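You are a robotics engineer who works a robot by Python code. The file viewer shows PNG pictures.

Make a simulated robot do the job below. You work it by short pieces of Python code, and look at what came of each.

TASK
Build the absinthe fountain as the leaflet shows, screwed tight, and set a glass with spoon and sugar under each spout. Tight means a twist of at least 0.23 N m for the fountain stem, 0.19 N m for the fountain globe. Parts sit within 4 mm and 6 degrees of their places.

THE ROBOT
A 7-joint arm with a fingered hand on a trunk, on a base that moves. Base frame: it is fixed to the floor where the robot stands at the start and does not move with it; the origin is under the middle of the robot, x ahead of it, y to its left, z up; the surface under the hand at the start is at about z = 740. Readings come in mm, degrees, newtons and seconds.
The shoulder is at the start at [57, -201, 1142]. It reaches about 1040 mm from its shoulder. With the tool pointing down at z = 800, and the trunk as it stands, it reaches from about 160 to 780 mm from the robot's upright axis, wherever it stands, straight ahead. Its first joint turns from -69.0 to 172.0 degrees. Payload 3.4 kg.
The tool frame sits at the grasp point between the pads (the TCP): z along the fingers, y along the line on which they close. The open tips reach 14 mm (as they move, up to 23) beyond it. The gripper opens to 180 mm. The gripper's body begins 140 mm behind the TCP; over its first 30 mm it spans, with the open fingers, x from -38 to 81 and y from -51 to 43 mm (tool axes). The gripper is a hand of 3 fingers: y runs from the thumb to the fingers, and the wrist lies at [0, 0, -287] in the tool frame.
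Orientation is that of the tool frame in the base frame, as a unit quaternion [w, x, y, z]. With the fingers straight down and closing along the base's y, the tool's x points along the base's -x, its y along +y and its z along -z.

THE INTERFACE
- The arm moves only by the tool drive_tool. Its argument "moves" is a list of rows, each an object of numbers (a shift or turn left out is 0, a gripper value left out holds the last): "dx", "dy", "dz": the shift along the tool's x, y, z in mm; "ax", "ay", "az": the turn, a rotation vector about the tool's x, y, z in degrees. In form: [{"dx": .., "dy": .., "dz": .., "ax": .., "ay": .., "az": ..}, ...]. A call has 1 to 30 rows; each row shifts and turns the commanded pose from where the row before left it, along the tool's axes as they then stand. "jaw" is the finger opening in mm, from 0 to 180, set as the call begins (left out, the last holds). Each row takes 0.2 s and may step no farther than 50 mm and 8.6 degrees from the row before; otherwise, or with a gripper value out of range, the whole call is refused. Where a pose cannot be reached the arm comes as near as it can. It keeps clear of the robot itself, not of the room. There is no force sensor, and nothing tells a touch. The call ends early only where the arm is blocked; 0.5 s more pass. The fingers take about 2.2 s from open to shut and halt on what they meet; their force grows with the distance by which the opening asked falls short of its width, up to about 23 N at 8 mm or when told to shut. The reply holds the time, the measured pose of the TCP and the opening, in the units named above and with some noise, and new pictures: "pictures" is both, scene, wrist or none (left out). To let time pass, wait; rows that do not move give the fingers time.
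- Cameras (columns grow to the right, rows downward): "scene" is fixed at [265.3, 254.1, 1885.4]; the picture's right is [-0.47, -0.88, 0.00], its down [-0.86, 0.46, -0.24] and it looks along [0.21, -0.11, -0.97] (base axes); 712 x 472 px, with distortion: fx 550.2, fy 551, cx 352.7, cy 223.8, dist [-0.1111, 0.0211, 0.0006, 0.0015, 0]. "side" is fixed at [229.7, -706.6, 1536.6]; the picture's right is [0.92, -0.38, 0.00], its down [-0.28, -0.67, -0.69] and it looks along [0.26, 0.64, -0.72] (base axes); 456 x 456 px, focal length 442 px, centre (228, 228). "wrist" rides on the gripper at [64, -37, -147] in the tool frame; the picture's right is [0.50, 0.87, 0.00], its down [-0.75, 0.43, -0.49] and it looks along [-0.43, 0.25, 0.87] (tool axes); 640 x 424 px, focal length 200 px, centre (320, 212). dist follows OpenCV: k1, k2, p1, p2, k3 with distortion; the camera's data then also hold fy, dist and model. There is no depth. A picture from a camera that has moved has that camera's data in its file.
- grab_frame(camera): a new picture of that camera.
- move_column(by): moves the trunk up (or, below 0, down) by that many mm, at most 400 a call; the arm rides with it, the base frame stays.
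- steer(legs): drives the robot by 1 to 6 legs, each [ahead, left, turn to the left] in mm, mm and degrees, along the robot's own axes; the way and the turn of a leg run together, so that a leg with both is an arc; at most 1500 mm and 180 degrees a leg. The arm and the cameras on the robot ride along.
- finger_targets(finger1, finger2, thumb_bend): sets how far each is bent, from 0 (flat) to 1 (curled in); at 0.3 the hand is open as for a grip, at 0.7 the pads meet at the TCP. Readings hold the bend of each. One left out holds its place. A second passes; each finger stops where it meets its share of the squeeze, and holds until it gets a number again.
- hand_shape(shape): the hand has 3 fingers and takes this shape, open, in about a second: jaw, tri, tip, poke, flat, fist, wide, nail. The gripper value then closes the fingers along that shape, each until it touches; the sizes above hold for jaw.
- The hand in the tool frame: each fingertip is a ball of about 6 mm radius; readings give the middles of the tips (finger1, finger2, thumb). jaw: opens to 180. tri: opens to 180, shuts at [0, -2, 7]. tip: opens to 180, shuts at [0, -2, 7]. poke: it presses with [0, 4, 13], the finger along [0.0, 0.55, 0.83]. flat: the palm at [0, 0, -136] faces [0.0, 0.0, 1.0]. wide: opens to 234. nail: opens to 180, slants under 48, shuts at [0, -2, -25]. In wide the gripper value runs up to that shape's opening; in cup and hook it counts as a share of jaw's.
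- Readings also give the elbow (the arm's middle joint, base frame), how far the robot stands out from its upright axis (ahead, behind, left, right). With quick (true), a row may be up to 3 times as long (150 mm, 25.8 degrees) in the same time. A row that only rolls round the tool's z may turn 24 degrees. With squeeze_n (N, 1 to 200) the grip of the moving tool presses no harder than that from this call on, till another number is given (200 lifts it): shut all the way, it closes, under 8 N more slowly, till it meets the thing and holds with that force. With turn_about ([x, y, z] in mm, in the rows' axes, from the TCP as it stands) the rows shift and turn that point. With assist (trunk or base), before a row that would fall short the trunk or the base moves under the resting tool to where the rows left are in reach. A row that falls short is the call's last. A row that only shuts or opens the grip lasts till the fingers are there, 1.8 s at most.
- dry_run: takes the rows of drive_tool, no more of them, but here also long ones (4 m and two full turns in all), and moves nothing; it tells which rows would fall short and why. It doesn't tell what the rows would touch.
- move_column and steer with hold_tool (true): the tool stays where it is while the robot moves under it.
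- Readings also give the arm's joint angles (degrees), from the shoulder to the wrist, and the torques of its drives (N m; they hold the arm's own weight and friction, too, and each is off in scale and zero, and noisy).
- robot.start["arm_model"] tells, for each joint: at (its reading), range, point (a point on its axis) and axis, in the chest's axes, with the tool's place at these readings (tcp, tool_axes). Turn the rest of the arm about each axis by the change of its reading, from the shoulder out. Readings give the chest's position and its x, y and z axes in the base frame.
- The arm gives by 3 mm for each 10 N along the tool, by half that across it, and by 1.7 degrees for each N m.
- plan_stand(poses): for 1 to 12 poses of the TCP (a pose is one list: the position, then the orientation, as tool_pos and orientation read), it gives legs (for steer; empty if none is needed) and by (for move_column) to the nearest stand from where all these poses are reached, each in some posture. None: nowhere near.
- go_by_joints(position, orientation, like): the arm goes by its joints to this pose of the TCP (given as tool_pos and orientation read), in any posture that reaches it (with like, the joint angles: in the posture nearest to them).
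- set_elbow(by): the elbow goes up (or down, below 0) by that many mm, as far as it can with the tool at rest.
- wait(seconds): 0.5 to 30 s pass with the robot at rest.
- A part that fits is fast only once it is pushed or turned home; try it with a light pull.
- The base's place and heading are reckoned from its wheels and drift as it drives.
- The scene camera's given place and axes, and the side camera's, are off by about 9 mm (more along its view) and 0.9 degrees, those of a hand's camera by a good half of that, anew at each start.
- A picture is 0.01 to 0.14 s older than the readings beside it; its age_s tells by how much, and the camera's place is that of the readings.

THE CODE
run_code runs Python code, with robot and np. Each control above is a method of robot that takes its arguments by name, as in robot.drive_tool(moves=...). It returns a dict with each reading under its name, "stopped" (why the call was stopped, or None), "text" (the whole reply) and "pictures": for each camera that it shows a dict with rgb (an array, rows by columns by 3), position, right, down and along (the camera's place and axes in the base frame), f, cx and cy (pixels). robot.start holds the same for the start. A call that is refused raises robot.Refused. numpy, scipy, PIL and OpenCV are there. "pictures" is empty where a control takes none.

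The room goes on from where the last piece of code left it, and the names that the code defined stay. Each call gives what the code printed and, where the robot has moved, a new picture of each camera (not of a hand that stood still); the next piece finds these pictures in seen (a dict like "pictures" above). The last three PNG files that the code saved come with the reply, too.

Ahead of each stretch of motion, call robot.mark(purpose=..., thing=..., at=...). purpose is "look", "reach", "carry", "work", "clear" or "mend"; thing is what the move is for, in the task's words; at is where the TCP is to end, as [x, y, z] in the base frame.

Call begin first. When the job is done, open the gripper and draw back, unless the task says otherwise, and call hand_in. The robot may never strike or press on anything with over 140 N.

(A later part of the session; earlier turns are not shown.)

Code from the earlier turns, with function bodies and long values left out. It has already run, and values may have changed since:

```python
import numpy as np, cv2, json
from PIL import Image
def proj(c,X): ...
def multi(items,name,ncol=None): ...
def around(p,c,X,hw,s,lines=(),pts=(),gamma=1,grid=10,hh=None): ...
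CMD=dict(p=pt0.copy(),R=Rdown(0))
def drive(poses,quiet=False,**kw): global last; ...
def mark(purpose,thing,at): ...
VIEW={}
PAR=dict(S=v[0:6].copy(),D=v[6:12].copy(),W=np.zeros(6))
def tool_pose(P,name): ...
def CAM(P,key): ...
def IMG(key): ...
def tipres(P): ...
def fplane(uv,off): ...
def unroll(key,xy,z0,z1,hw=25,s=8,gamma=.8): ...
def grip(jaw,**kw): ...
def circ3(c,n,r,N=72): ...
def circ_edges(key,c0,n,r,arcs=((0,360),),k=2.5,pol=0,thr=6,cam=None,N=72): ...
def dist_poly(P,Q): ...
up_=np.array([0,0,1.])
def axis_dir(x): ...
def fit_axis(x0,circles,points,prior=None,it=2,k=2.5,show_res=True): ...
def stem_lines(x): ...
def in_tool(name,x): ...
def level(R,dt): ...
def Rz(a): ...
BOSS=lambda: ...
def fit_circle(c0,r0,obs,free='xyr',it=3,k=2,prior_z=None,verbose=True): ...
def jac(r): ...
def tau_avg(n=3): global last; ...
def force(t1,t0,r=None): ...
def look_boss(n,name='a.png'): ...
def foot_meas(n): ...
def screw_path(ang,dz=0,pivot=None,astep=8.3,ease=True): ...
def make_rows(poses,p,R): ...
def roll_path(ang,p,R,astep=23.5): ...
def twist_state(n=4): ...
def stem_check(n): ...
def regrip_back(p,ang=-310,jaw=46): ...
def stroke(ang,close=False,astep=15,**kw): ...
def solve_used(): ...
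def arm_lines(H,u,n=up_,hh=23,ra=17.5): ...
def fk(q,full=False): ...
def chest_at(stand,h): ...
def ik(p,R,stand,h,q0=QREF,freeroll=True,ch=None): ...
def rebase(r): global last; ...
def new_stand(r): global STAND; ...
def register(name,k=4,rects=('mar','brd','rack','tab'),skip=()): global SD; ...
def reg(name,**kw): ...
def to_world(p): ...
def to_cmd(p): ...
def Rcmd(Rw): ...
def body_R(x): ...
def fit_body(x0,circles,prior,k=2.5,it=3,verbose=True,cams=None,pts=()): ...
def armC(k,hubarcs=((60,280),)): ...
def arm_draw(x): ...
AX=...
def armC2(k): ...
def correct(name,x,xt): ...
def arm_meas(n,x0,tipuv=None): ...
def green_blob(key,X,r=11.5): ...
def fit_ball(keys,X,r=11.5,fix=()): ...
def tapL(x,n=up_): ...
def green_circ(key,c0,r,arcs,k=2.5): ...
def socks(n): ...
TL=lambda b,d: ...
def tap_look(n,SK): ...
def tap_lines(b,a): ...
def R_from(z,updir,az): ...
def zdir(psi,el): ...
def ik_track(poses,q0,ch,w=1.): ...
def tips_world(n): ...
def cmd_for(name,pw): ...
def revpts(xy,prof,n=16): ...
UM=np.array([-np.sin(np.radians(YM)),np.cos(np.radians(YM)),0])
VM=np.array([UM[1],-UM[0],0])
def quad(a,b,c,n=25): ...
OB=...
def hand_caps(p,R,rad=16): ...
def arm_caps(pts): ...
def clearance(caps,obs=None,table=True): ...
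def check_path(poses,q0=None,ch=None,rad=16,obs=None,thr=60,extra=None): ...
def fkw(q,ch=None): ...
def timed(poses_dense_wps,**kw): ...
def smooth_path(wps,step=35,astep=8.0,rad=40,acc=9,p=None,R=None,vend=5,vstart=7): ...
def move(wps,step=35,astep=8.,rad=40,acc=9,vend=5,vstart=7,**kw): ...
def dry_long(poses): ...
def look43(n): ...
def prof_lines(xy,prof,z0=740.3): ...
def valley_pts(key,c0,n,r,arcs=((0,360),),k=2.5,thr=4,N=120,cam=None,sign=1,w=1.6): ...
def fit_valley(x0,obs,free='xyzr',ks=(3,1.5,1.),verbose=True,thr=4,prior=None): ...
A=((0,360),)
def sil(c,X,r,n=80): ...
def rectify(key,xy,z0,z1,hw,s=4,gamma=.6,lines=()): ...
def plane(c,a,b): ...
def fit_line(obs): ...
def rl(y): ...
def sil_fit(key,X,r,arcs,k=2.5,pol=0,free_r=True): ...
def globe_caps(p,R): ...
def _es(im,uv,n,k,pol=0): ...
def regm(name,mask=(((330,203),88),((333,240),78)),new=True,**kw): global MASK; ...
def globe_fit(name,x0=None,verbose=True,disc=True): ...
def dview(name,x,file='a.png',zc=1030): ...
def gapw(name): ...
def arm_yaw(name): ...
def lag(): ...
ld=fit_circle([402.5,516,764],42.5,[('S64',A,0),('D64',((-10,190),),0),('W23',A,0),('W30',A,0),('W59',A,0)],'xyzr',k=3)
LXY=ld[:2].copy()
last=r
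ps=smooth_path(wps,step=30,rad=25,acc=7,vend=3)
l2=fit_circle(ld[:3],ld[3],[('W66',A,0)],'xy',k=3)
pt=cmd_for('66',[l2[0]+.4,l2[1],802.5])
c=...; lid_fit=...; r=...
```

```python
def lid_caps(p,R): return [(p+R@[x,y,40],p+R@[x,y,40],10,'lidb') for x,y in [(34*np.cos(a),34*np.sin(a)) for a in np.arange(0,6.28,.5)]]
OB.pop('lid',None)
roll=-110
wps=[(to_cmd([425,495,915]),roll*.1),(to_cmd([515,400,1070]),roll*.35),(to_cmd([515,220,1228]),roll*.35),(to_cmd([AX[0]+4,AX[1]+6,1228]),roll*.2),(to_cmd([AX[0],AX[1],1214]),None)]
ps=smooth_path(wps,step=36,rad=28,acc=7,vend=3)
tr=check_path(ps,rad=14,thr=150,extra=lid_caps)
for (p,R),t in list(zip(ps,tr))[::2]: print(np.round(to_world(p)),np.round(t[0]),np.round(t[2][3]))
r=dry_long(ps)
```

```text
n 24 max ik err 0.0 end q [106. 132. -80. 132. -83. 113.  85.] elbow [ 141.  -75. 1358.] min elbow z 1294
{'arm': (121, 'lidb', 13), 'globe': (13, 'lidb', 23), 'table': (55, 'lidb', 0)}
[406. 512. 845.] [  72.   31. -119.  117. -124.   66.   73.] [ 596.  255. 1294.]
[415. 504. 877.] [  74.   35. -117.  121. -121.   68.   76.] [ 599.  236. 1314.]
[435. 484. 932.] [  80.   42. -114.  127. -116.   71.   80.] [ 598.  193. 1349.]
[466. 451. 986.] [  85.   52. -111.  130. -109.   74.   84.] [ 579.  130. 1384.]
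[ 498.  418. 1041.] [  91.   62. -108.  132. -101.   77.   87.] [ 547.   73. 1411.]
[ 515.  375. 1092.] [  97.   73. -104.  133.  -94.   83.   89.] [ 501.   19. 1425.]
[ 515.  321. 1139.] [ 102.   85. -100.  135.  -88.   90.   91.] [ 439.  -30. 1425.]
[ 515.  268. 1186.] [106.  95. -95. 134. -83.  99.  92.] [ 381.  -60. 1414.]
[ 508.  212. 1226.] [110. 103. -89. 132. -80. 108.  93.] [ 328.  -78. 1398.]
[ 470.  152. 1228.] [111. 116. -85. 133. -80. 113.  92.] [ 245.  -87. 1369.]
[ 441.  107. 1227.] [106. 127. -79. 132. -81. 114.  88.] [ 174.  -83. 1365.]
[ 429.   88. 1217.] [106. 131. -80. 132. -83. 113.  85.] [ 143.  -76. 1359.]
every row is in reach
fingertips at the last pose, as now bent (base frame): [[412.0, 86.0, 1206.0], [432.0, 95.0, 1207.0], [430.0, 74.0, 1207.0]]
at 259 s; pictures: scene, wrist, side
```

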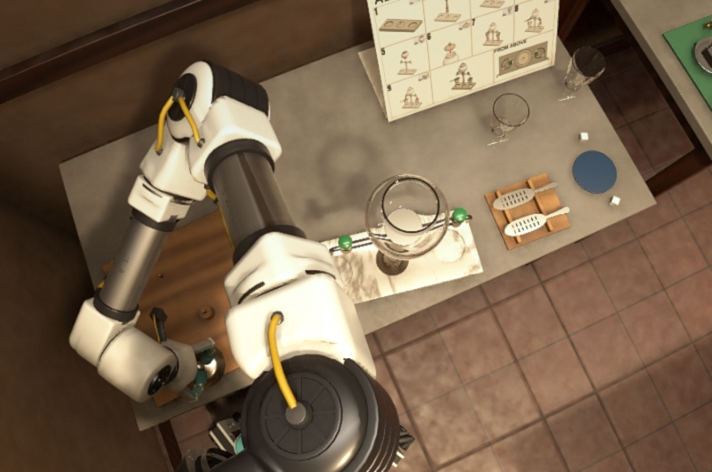

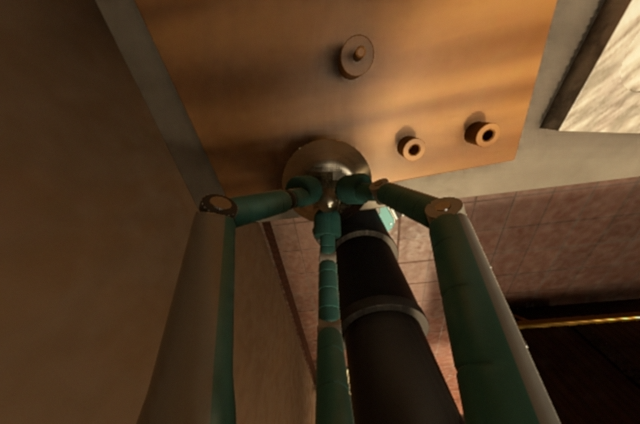

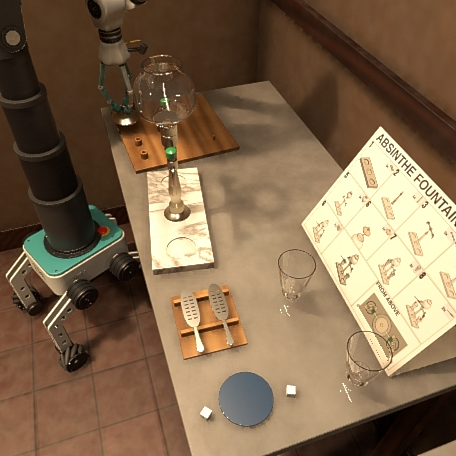

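```python
wps[-1]=(to_cmd([AX[0],AX[1],1217]),None)
ps=smooth_path(wps,step=34,rad=28,acc=7,vend=3)
r=drive(ps); print(r['elbow'],r['chest position'])
regm('69',mask=(((328,175),62),))
p,R=tool_pose(PAR,'69'); c=CAM(PAR,'W69')
xl=lid_fit('69',np.r_[p+R@[0.2,0,6],0,0,0],((190,350),(30,75),(105,150))); Rb=body_R(xl)
ls=[circ3(xl[:3]-31.8*Rb[:,2],Rb[:,2],43.13),circ3(np.r_[AX[:2],1152],up_,39.7)]
multi([around(IMG('W69'),c,xl[:3]-[0,0,32],70,6,gamma=.6,lines=ls),around(IMG('D69'),CAM(PAR,'D69'),np.r_[AX[:2],1170],35,12,gamma=.6,lines=ls)],'a.png')
multi([around(IMG('D69'),CAM(PAR,'D69'),np.r_[AX[:2],1170],35,12,gamma=.6)],'b.png')
```

```text
t 265.6 pos [424.0, 85.1, 1214.7] err [-2.07  0.82 -2.3 ] rot [-0.14 -0.39  0.05] gap 13.0 stop None
   q [96.0, 134.8, -78.1, 134.5, -82.1, 104.2, 84.4] tau [-6.05, -1.44, 6.06, -2.29, 0.87, 0.13, 0.09]
[118.5, -70.8, 1414.0] [141.5, 466.4, 1432.2]
69 edges ['mar0', 'mar1', 'mar2', 'brd0', 'brd2', 'brd3', 'rack2', 'rack3', 'tab0', 'tab2', 'tab3'] stand [ 3.55  3.59 -0.27] dv [ 0.1  -0.67  0.6  -0.04  0.05  0.07]
 tool [ 426.2    86.18 1215.46] cmd(world) [ 427.78   86.5  1217.  ] tilt [ 0.33 -0.07] yaw 28.1
fit [ 425.3    86.91 1208.81   -0.24    1.86    0.  ] sd [0.44 0.37 0.73 0.71 0.79 0.1 ] [(28, -0.01, 0.22)]
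 in tool knob [0.48 1.09 6.65] axis [-0.92  1.53] rim centre [ 425.43   85.88 1177.03]
at 266 s; pictures: scene, wrist, side, a.png, b.png
```

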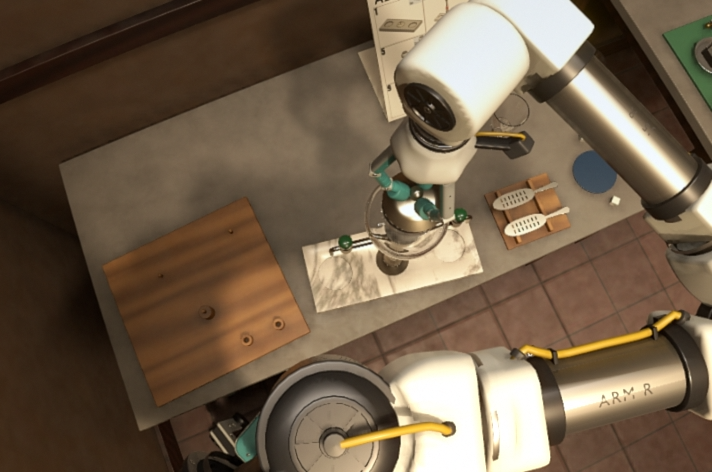

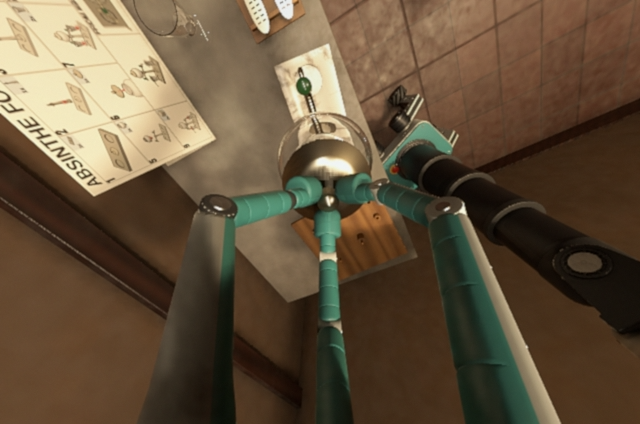

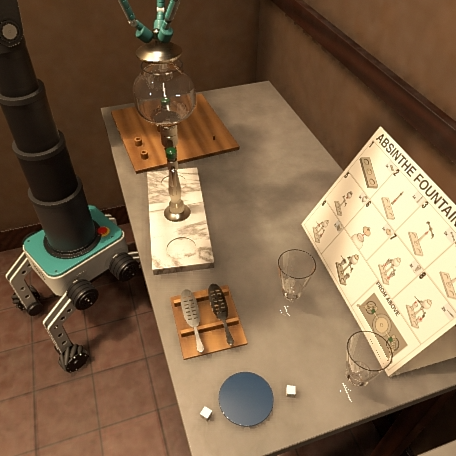

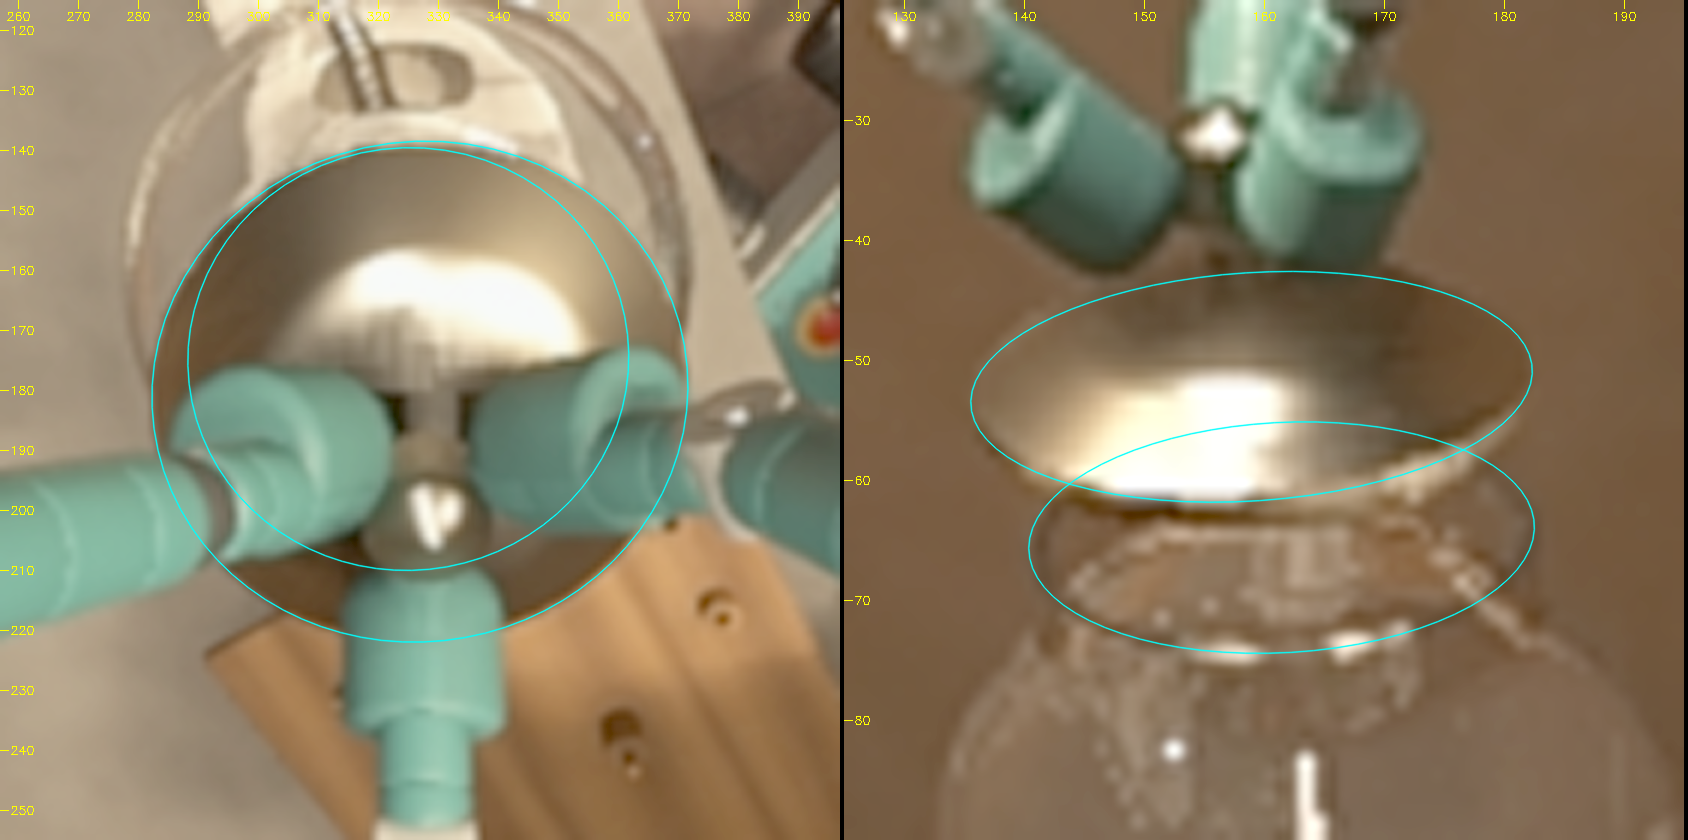

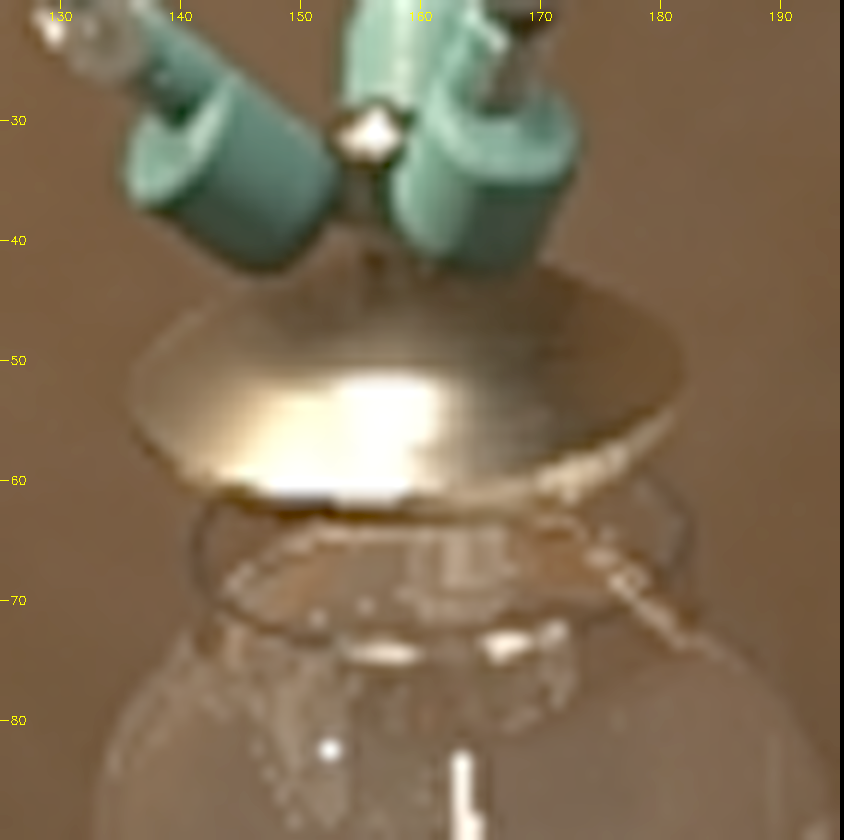

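```python
tau0=np.array(last['joint torques']); p0=CMD['p'].copy()
r=move([(p0+[2.2,.4,-7],None),(p0+[2.2,.4,-19],None)],step=5,acc=2,rad=3,vstart=4,vend=1.5)
regm('70',mask=(((328,180),72),))
def lidview(name,file='a.png'):
    p,R=tool_pose(PAR,name); c=CAM(PAR,'W'+name)
    xl=lid_fit(name,np.r_[p+R@[0.2,0.3,6],0,0,0],((190,350),(30,75),(105,150))); Rb=body_R(xl)
    ls=[circ3(xl[:3]-31.8*Rb[:,2],Rb[:,2],43.13),circ3(np.r_[AX[:2],1152],up_,39.7)]
    multi([around(IMG('D'+name),CAM(PAR,'D'+name),np.r_[AX[:2],1170],35,12,gamma=.6),around(IMG('D'+name),CAM(PAR,'D'+name),np.r_[AX[:2],1170],35,12,gamma=.6,lines=ls)],file); return xl
xl=lidview('70'); print(force(last['joint torques'],tau0),last['fingertips'])
```

```text
t 267.0 pos [426.8, 84.4, 1197.3] err [-1.47 -0.28 -0.7 ] rot [-0.14 -0.39  0.05] gap 12.1 stop None
   q [95.7, 135.0, -81.3, 134.9, -84.4, 101.7, 84.2] tau [-5.46, 0.11, 6.17, -1.95, 0.76, -0.03, -0.11]
70 edges ['mar0', 'mar1', 'mar2', 'brd0', 'brd3', 'rack2', 'rack3', 'tab0', 'tab2', 'tab3'] stand [ 3.57  3.55 -0.27] dv [ 0.42 -0.3   0.41  0.01  0.03  0.03]
 tool [ 429.15   86.2  1197.85] cmd(world) [ 430.02   86.87 1198.  ] tilt [ 0.32 -0.03] yaw 28.1
fit [ 428.61   86.46 1191.63    0.26    0.04    0.  ] sd [0.38 0.35 0.61 0.62 0.7  0.1 ] [(31, -0.01, 0.17)]
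 in tool knob [0.38 0.5  6.22] axis [-0.52 -0.27] rim centre [ 428.47   86.44 1159.83]
[-0.5  -0.1   1.02] [[12.1, 5.8, 7.0], [-10.2, 5.9, 7.2], [0.2, -12.3, 7.3]]
at 267 s; pictures: scene, wrist, side, a.png
```

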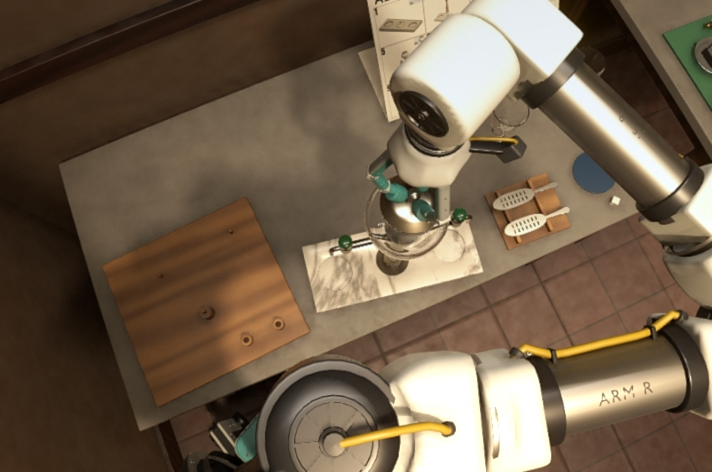

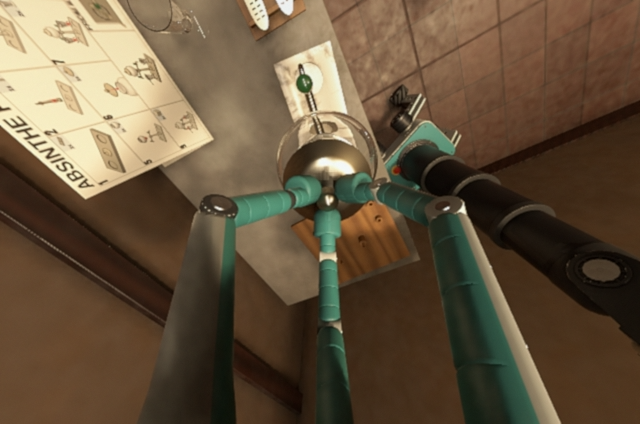

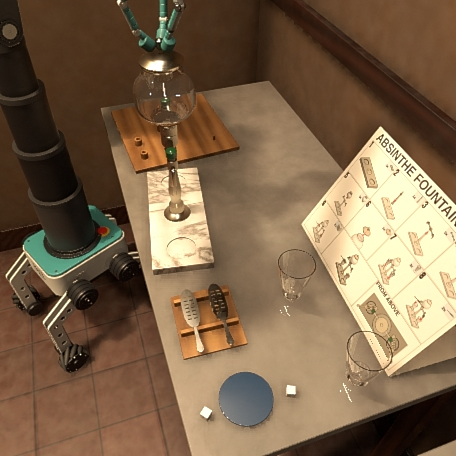

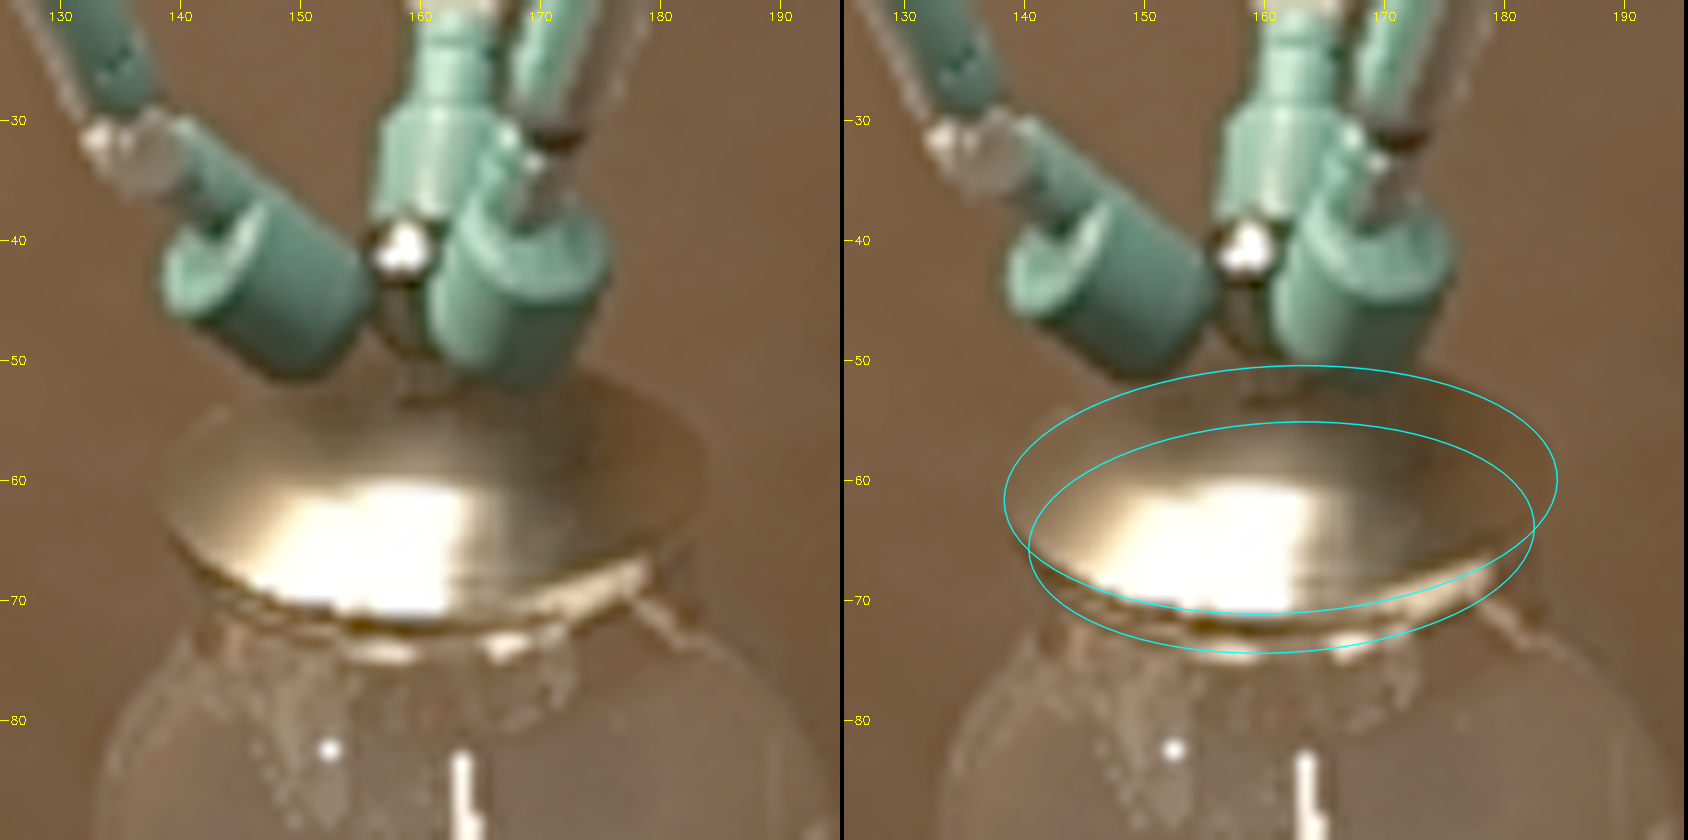

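```python
r=move([(CMD['p']+[-.5,0,-6.3],None)],step=3,acc=1.5,vstart=2.5,vend=1.2)
regm('71',mask=(((328,180),72),))
xl=lidview('71'); print(force(last['joint torques'],tau0),last['fingertips'])
```

```text
t 268.0 pos [426.4, 85.6, 1192.6] err [-1.37  0.92  0.9 ] rot [-0.03 -0.36  0.05] gap 13.0 stop None
   q [95.6, 135.4, -82.3, 135.1, -85.1, 100.8, 83.9] tau [-5.88, -0.34, 5.42, -0.73, 0.81, 0.09, 0.06]
71 edges ['mar0', 'mar1', 'mar2', 'brd0', 'brd3', 'rack2', 'rack3', 'tab0', 'tab2', 'tab3'] stand [ 3.59  3.52 -0.27] dv [ 0.38 -0.46  0.16 -0.03  0.03 -0.03]
 tool [ 428.82   86.95 1192.47] cmd(world) [ 429.54   86.84 1191.7 ] tilt [ 0.31 -0.04] yaw 28.1
fit [ 428.31   87.03 1186.03    0.19   -0.36    0.  ] sd [0.39 0.37 0.61 0.63 0.73 0.1 ] [(31, 0.02, 0.33)]
 in tool knob [0.44 0.34 6.44] axis [-0.25 -0.59] rim centre [ 428.2    87.23 1154.24]
[ 0.3  -1.14  5.29] [[10.3, 6.0, 7.3], [-10.2, 5.9, 7.2], [0.2, -12.3, 7.3]]
at 268 s; pictures: scene, wrist, side, a.png
```

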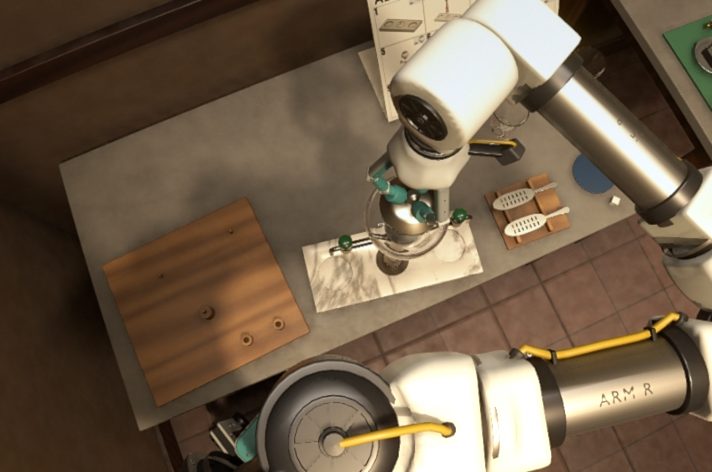

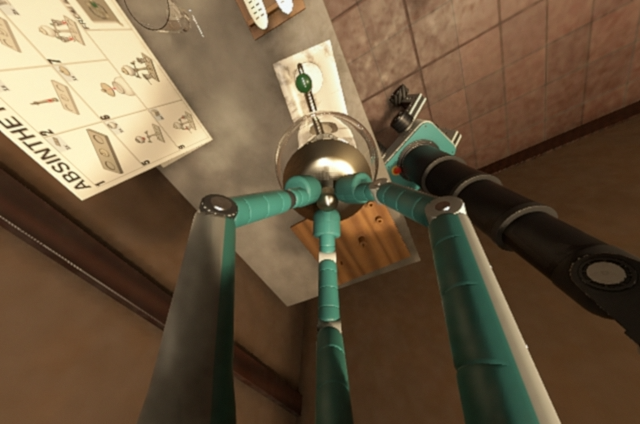

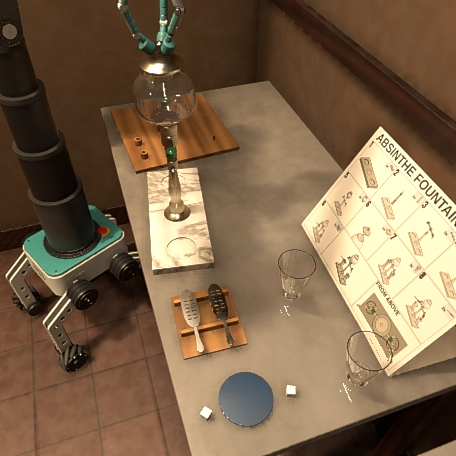

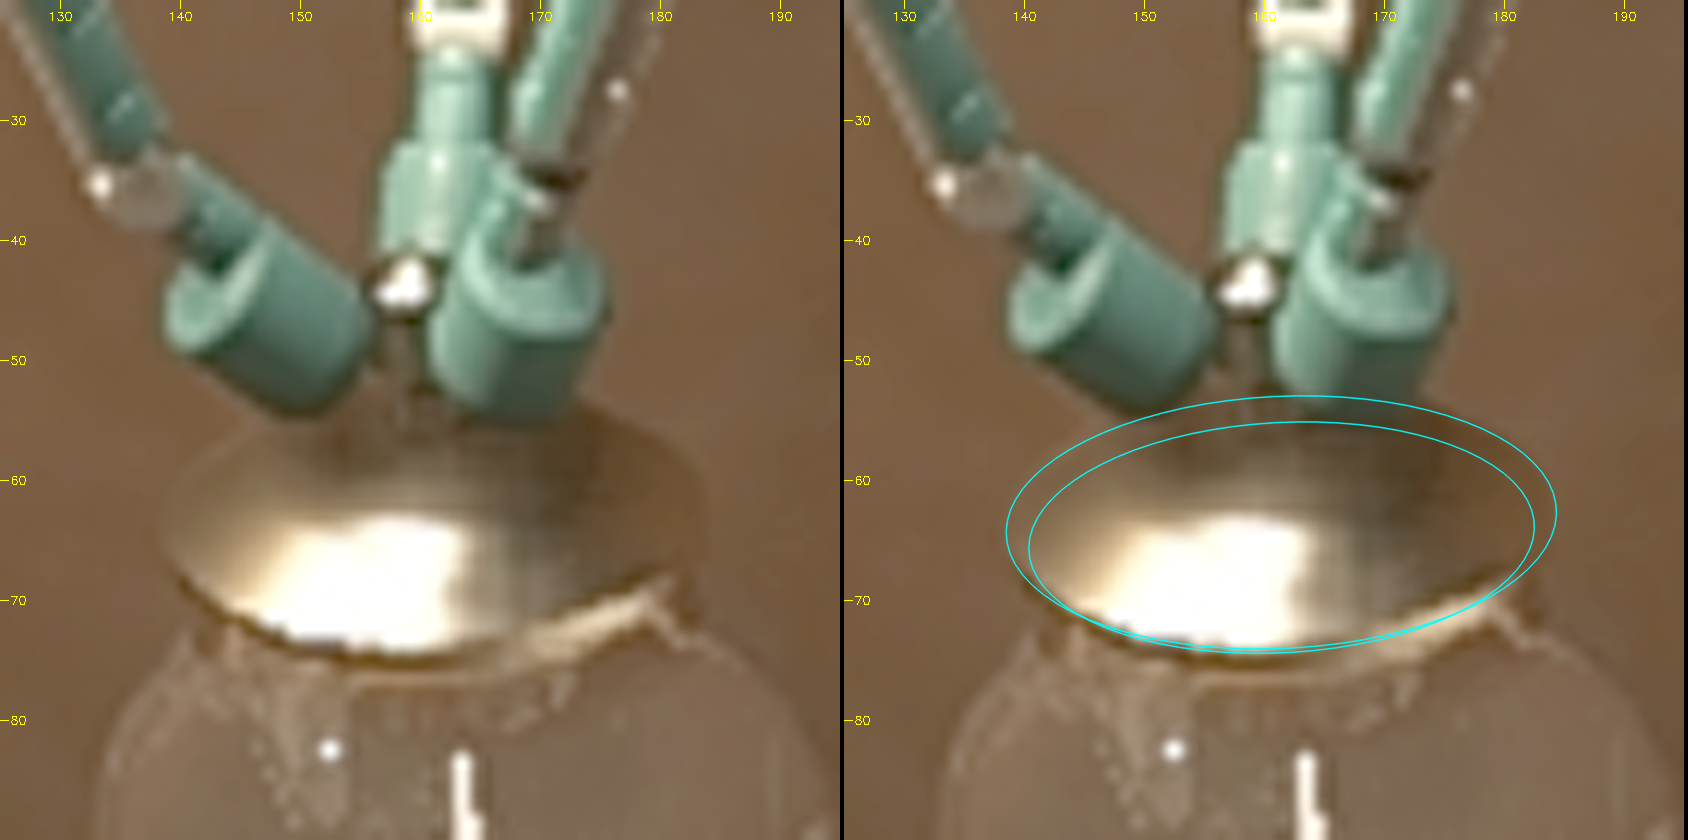

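```python
def views_of(X,dmax=600,mg=25):
    o=[]
    for n in VIEW:
        if 'v'+n not in PAR: continue
        c=CAM(PAR,'W'+n); u=proj(c,X)[0]; d=((np.array(X)-c['t'])@c['R'])[2]
        if 0<d<dmax and mg<u[0]<640-mg and mg<u[1]<424-mg: o.append((n,tuple(np.round(u).astype(int).tolist()),round(d)))
    return o
print(views_of([567,-254,830])); print(views_of([588,-462,830],700))
g1,E=fit_valley([567,-258,876,38],[('S65',A),('D65',A)],ks=(4,2,1.2))
g2,E=fit_valley([588,-466,876,38],[('S65',A),('D65',A)],ks=(4,2,1.2))
ims=[]
for g in (g1,g2):
    for key in ('S65','D65'):
        c=CAM(PAR,key); ims.append(around(IMG(key),c,g[:3]-[0,0,60],32,6,gamma=.7,hh=48,lines=[circ3(g[:3],up_,g[3]),circ3(np.r_[g[:2],741],up_,32)]))
multi(ims,'a.png')
```

```text
[('0', (232, 129), 343), ('1', (332, 310), 536), ('2', (332, 345), 457), ('3', (332, 344), 457), ('4', (188, 268), 421), ('5', (184, 273), 408), ('6', (183, 275), 404), ('7', (182, 275), 403), ('8', (590, 132), 275), ('10', (142, 248), 366), ('11', (585, 152), 283), ('13', (588, 152), 280), ('15', (589, 153), 279), ('18', (425, 300), 427), ('54', (330, 270), 592), ('55', (331, 274), 581), ('56', (331, 275), 577), ('57', (224, 247), 524), ('58', (302, 274), 572), ('59', (218, 244), 517), ('60', (218, 244), 516), ('61', (153, 177), 427), ('64', (115, 33), 313)]
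[('0', (93, 68), 301), ('1', (342, 352), 636), ('2', (344, 385), 557), ('3', (344, 385), 556), ('4', (116, 296), 461), ('5', (111, 301), 448), ('6', (109, 303), 444), ('7', (108, 303), 443), ('10', (43, 263), 384), ('18', (433, 350), 522), ('54', (316, 313), 692), ('55', (316, 317), 681), ('56', (316, 319), 676), ('57', (169, 276), 574), ('58', (277, 315), 665), ('59', (160, 270), 563), ('60', (160, 271), 562), ('61', (49, 169), 417)]
[ 568.83 -253.57  875.52   36.  ] sd [0.08 0.07 0.12 0.05] [('S65', 120, -0.02, 0.21), ('D65', 120, 0.0, 0.16)]
[ 589.29 -462.14  875.36   35.93] sd [0.12 0.08 0.19 0.05] [('S65', 17, 0.02, 0.25), ('D65', 120, -0.0, 0.17)]
at 268 s; pictures: a.png
```

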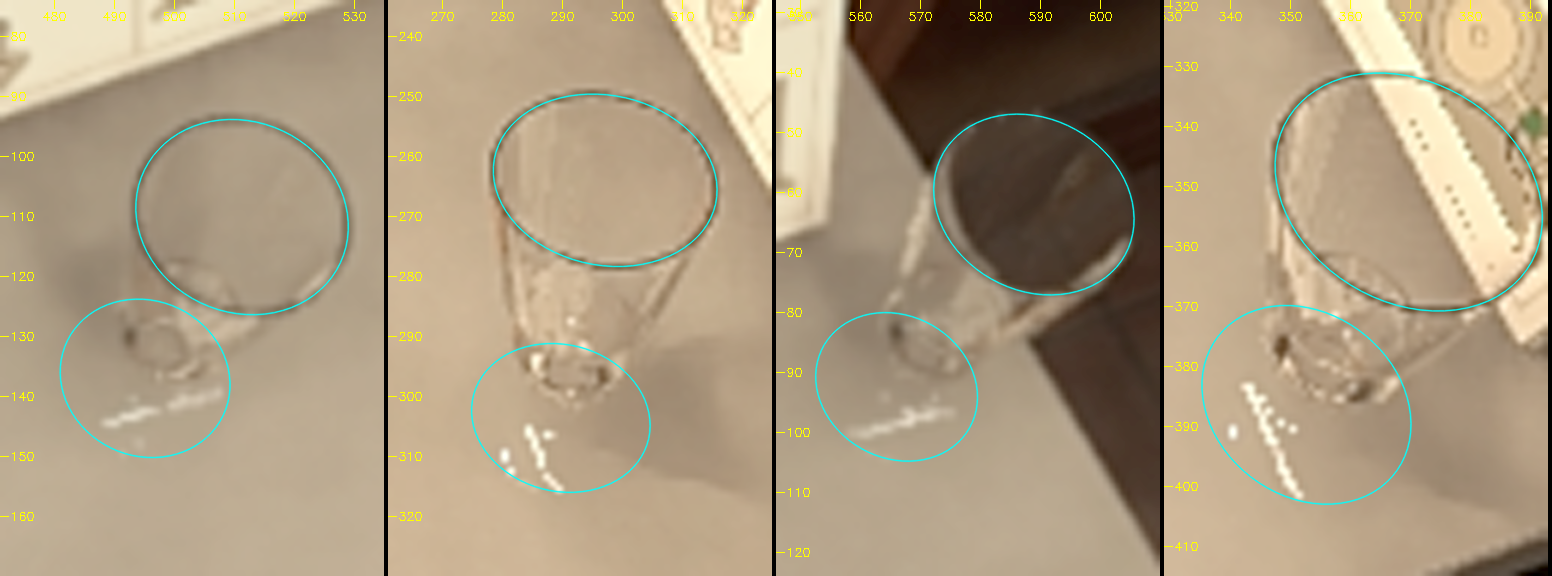

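```python
g1,E=fit_valley(g1,[('S65',A),('D65',A),('W0',A),('W8',A),('W11',A),('W64',A),('W61',A)],ks=(2,1.2))
g2,E=fit_valley(g2,[('S65',A),('D65',A),('W0',A),('W5',A),('W61',A)],ks=(2,1.2))
multi([rectify(k,g1[:2],705,915,55,3,gamma=.8) for k in('W0','W8','W11','W64')]+[rectify('D65',g1[:2],705,915,55,3,gamma=.8)],'a.png')
multi([rectify(k,g2[:2],705,915,55,3,gamma=.8) for k in('W0','W5','W61','W10')],'b.png')
REC=[]
for sg,obs in((1,['S48','W65','W5','W53','W48']),(-1,['S48','D65','W46','W5','W61'])):
    c0=np.r_[AX[:2]+sg*120*UM[:2],762]
    obs=[o for o in obs if 'v'+o[1:] in PAR or o[0]!='W']
    x,E=fit_valley(np.r_[c0,35],[(o,A) for o in obs],free='xyr',ks=(2.5,1.2)); REC.append(x); print(c0,(x[:2]-AX[:2])@UM[:2],(x[:2]-AX[:2])@VM[:2])
multi([around(IMG(k),CAM(PAR,k),REC[i][:3],hw,s,lines=[circ3(REC[i][:3],up_,REC[i][3])]) for k,i,hw,s in(('W65',0,40,6),('W46',1,50,5),('D65',1,24,10))],'c.png')
```

```text
[ 568.82 -253.56  875.45   36.01] sd [0.04 0.05 0.05 0.03] [('S65', 120, -0.03, 0.21), ('D65', 120, -0.0, 0.16), ('W0', 94, -0.03, 0.29), ('W8', 59, 0.06, 0.14), ('W11', 66, 0.01, 0.18), ('W64', 84, -0.05, 0.18), ('W61', 54, 0.05, 0.18)]
[ 589.06 -462.29  875.88   35.9 ] sd [0.1  0.07 0.14 0.05] [('S65', 17, 0.26, 0.26), ('D65', 120, -0.0, 0.17), ('W0', 8, -0.2, 0.29), ('W5', 9, -0.45, 0.35)]
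[455.95 203.53 762.    33.98] sd [0.06 0.05 0.04] [('S48', 89, 0.24, 0.4), ('W65', 77, -0.04, 0.42), ('W5', 102, -0.06, 0.44), ('W53', 84, 0.23, 0.31), ('W48', 28, -0.28, 0.38)]
[455.91 203.21 762.  ] 120.32754172377724 -0.031981981297044
[399.17 -29.95 762.    33.89] sd [0.07 0.08 0.05] [('S48', 34, 0.13, 0.41), ('D65', 98, -0.1, 0.49), ('W5', 88, -0.07, 0.35), ('W61', 79, 0.15, 0.24)]
[399.62 -30.1  762.  ] -119.96068633925903 -0.47900593311776446
at 268 s; pictures: a.png, b.png, c.png
```

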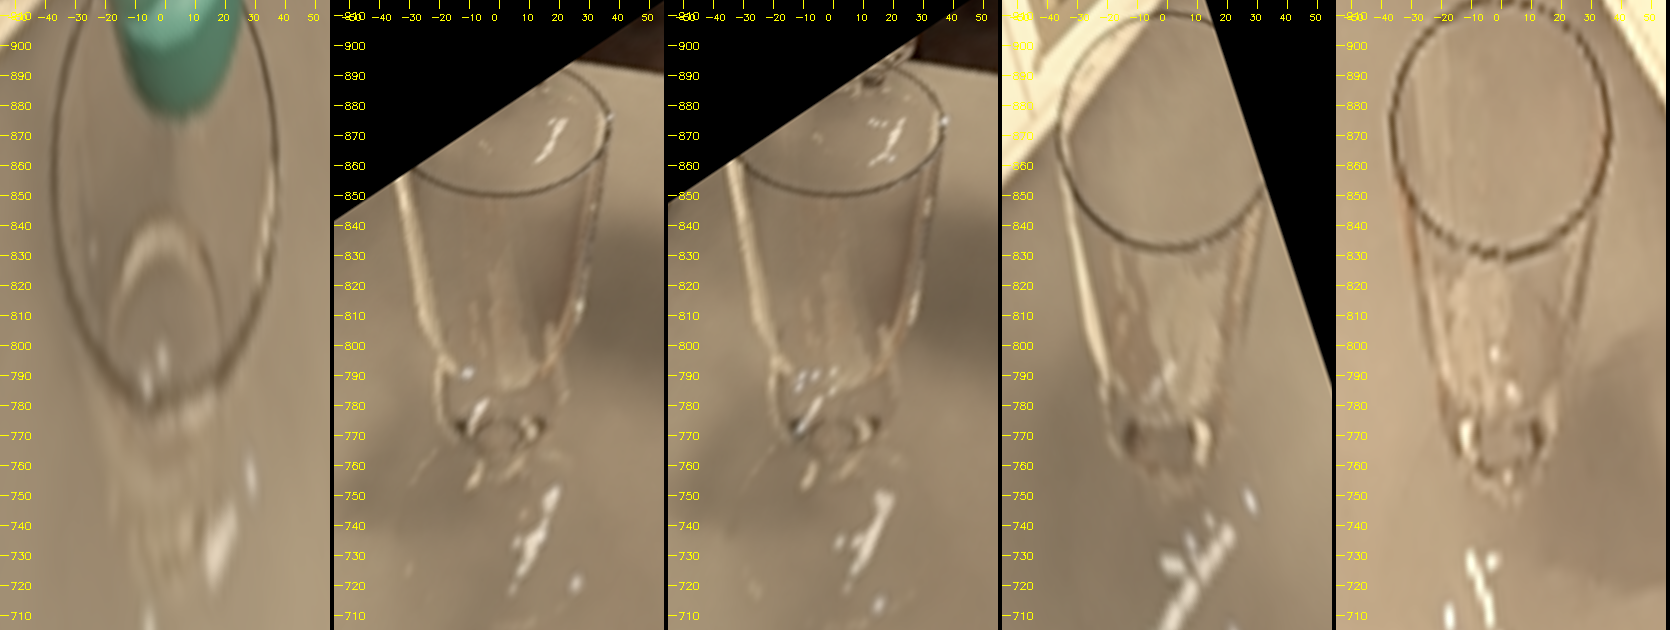

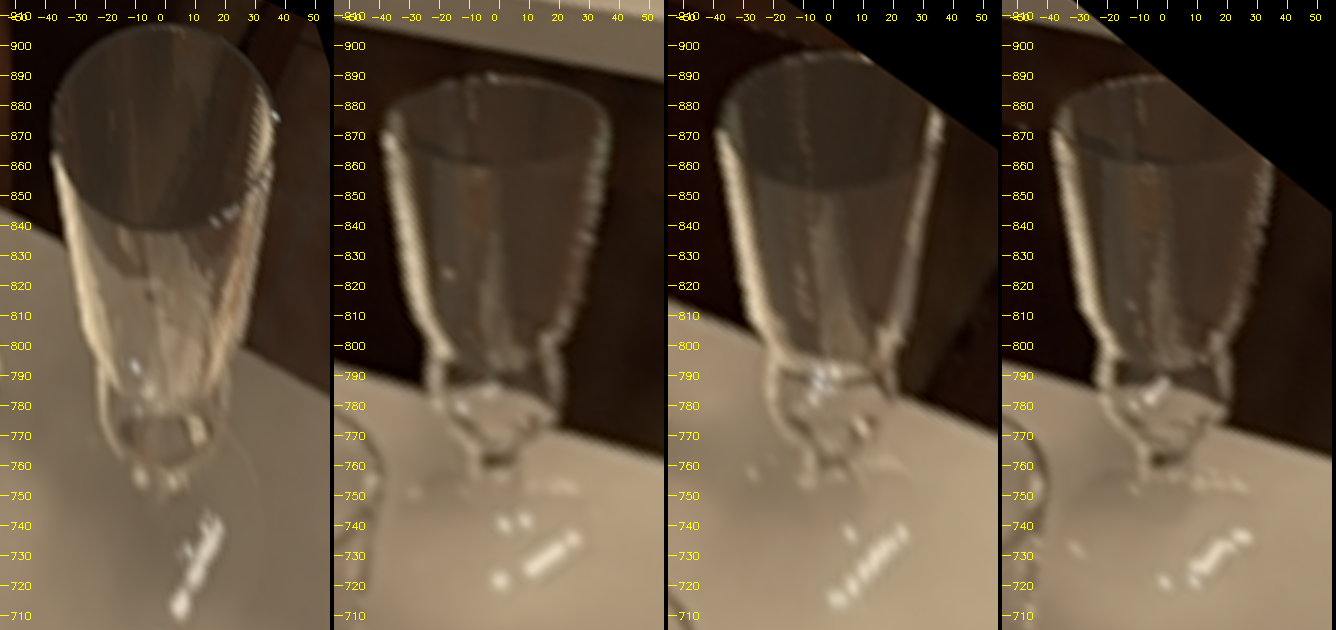

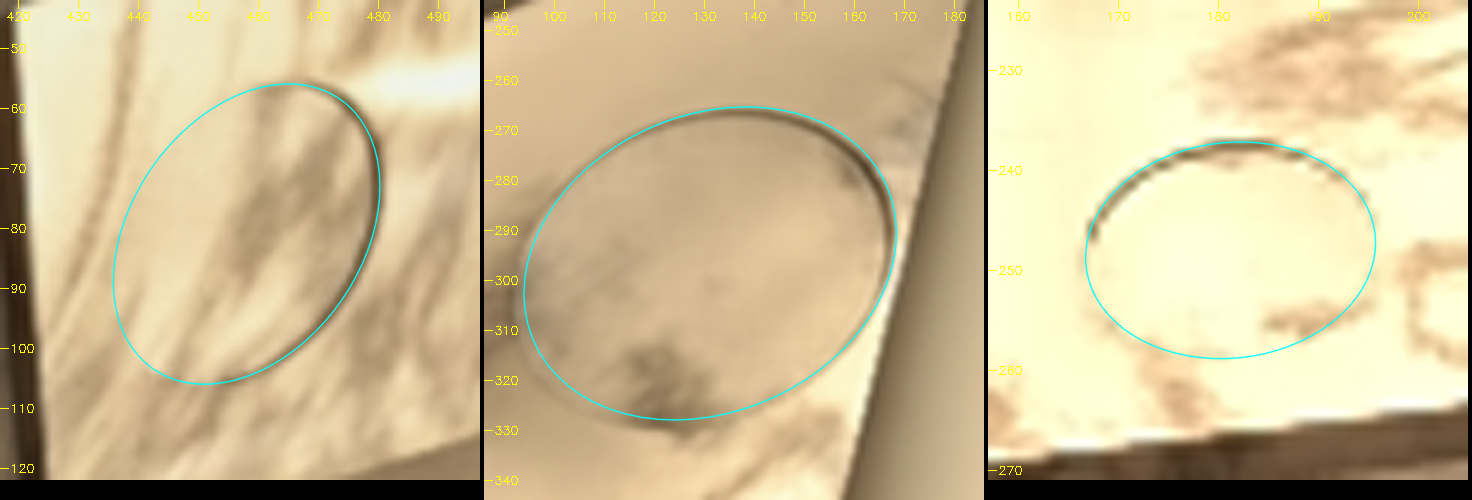

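```python
print({k:v for k,v in PAR.items() if k.startswith(('leaf','sug','rack'))})
```

```text
{'rack': array([ 389.02, -225.44,   -7.34,  129.56,  149.93,  745.65]), 'sug1': array([ 475.21, -429.33,  755.8 ]), 'sug2': array([ 317.49, -407.93,  756.25]), 'leafL': array([707.37, -57.31, 747.52]), 'leafR': array([ 661.05, -474.34,  746.02])}
at 268 s; pictures: none, as the robot has not moved
```

```python
LA,LB,LC=PAR['leafL'],PAR['leafR'],np.array([855,-74,1007.])
eu=(LB-LA)/np.linalg.norm(LB-LA); ev=LC-LA; ev=ev-eu*(ev@eu); ev/=np.linalg.norm(ev)
def leaf_img(key,u0,u1,v0,v1,s):
    u,v=np.meshgrid(np.arange(u0,u1,1/s),np.arange(v1,v0,-1/s)); P=LA+u[...,None]*eu+v[...,None]*ev
    uv=proj(CAM(PAR,key),P.reshape(-1,3)).reshape(*u.shape,2).astype(np.float32)-.5
    return cv2.remap(IMG(key)['f32'],uv[...,0],uv[...,1],cv2.INTER_CUBIC)
print(views_of(LA+330*eu+45*ev,700))
ims=[np.clip(leaf_img(k,250,420,0,95,5),0,255).astype(np.uint8) for k in('S65','D47')]
multi(ims,'a.png')
ims=[np.clip(leaf_img(k,250,420,0,95,5),0,255).astype(np.uint8) for k in('W0','W61')]
multi(ims,'b.png')
Image.fromarray(np.clip(leaf_img('D65',0,420,0,300,3.5),0,255).astype(np.uint8)).save('c.png')
```

```text
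[('0', (156, 149), 403), ('1', (373, 322), 634), ('2', (379, 352), 555), ('3', (379, 352), 555), ('4', (184, 299), 541), ('5', (181, 304), 528), ('6', (180, 305), 523), ('7', (180, 306), 523), ('10', (129, 281), 471), ('18', (467, 311), 514), ('56', (352, 299), 698), ('57', (220, 279), 646), ('58', (316, 302), 699), ('59', (212, 276), 637), ('60', (212, 277), 636), ('61', (121, 208), 513), ('64', (27, 28), 344)]
at 268 s; pictures: a.png, b.png, c.png
```

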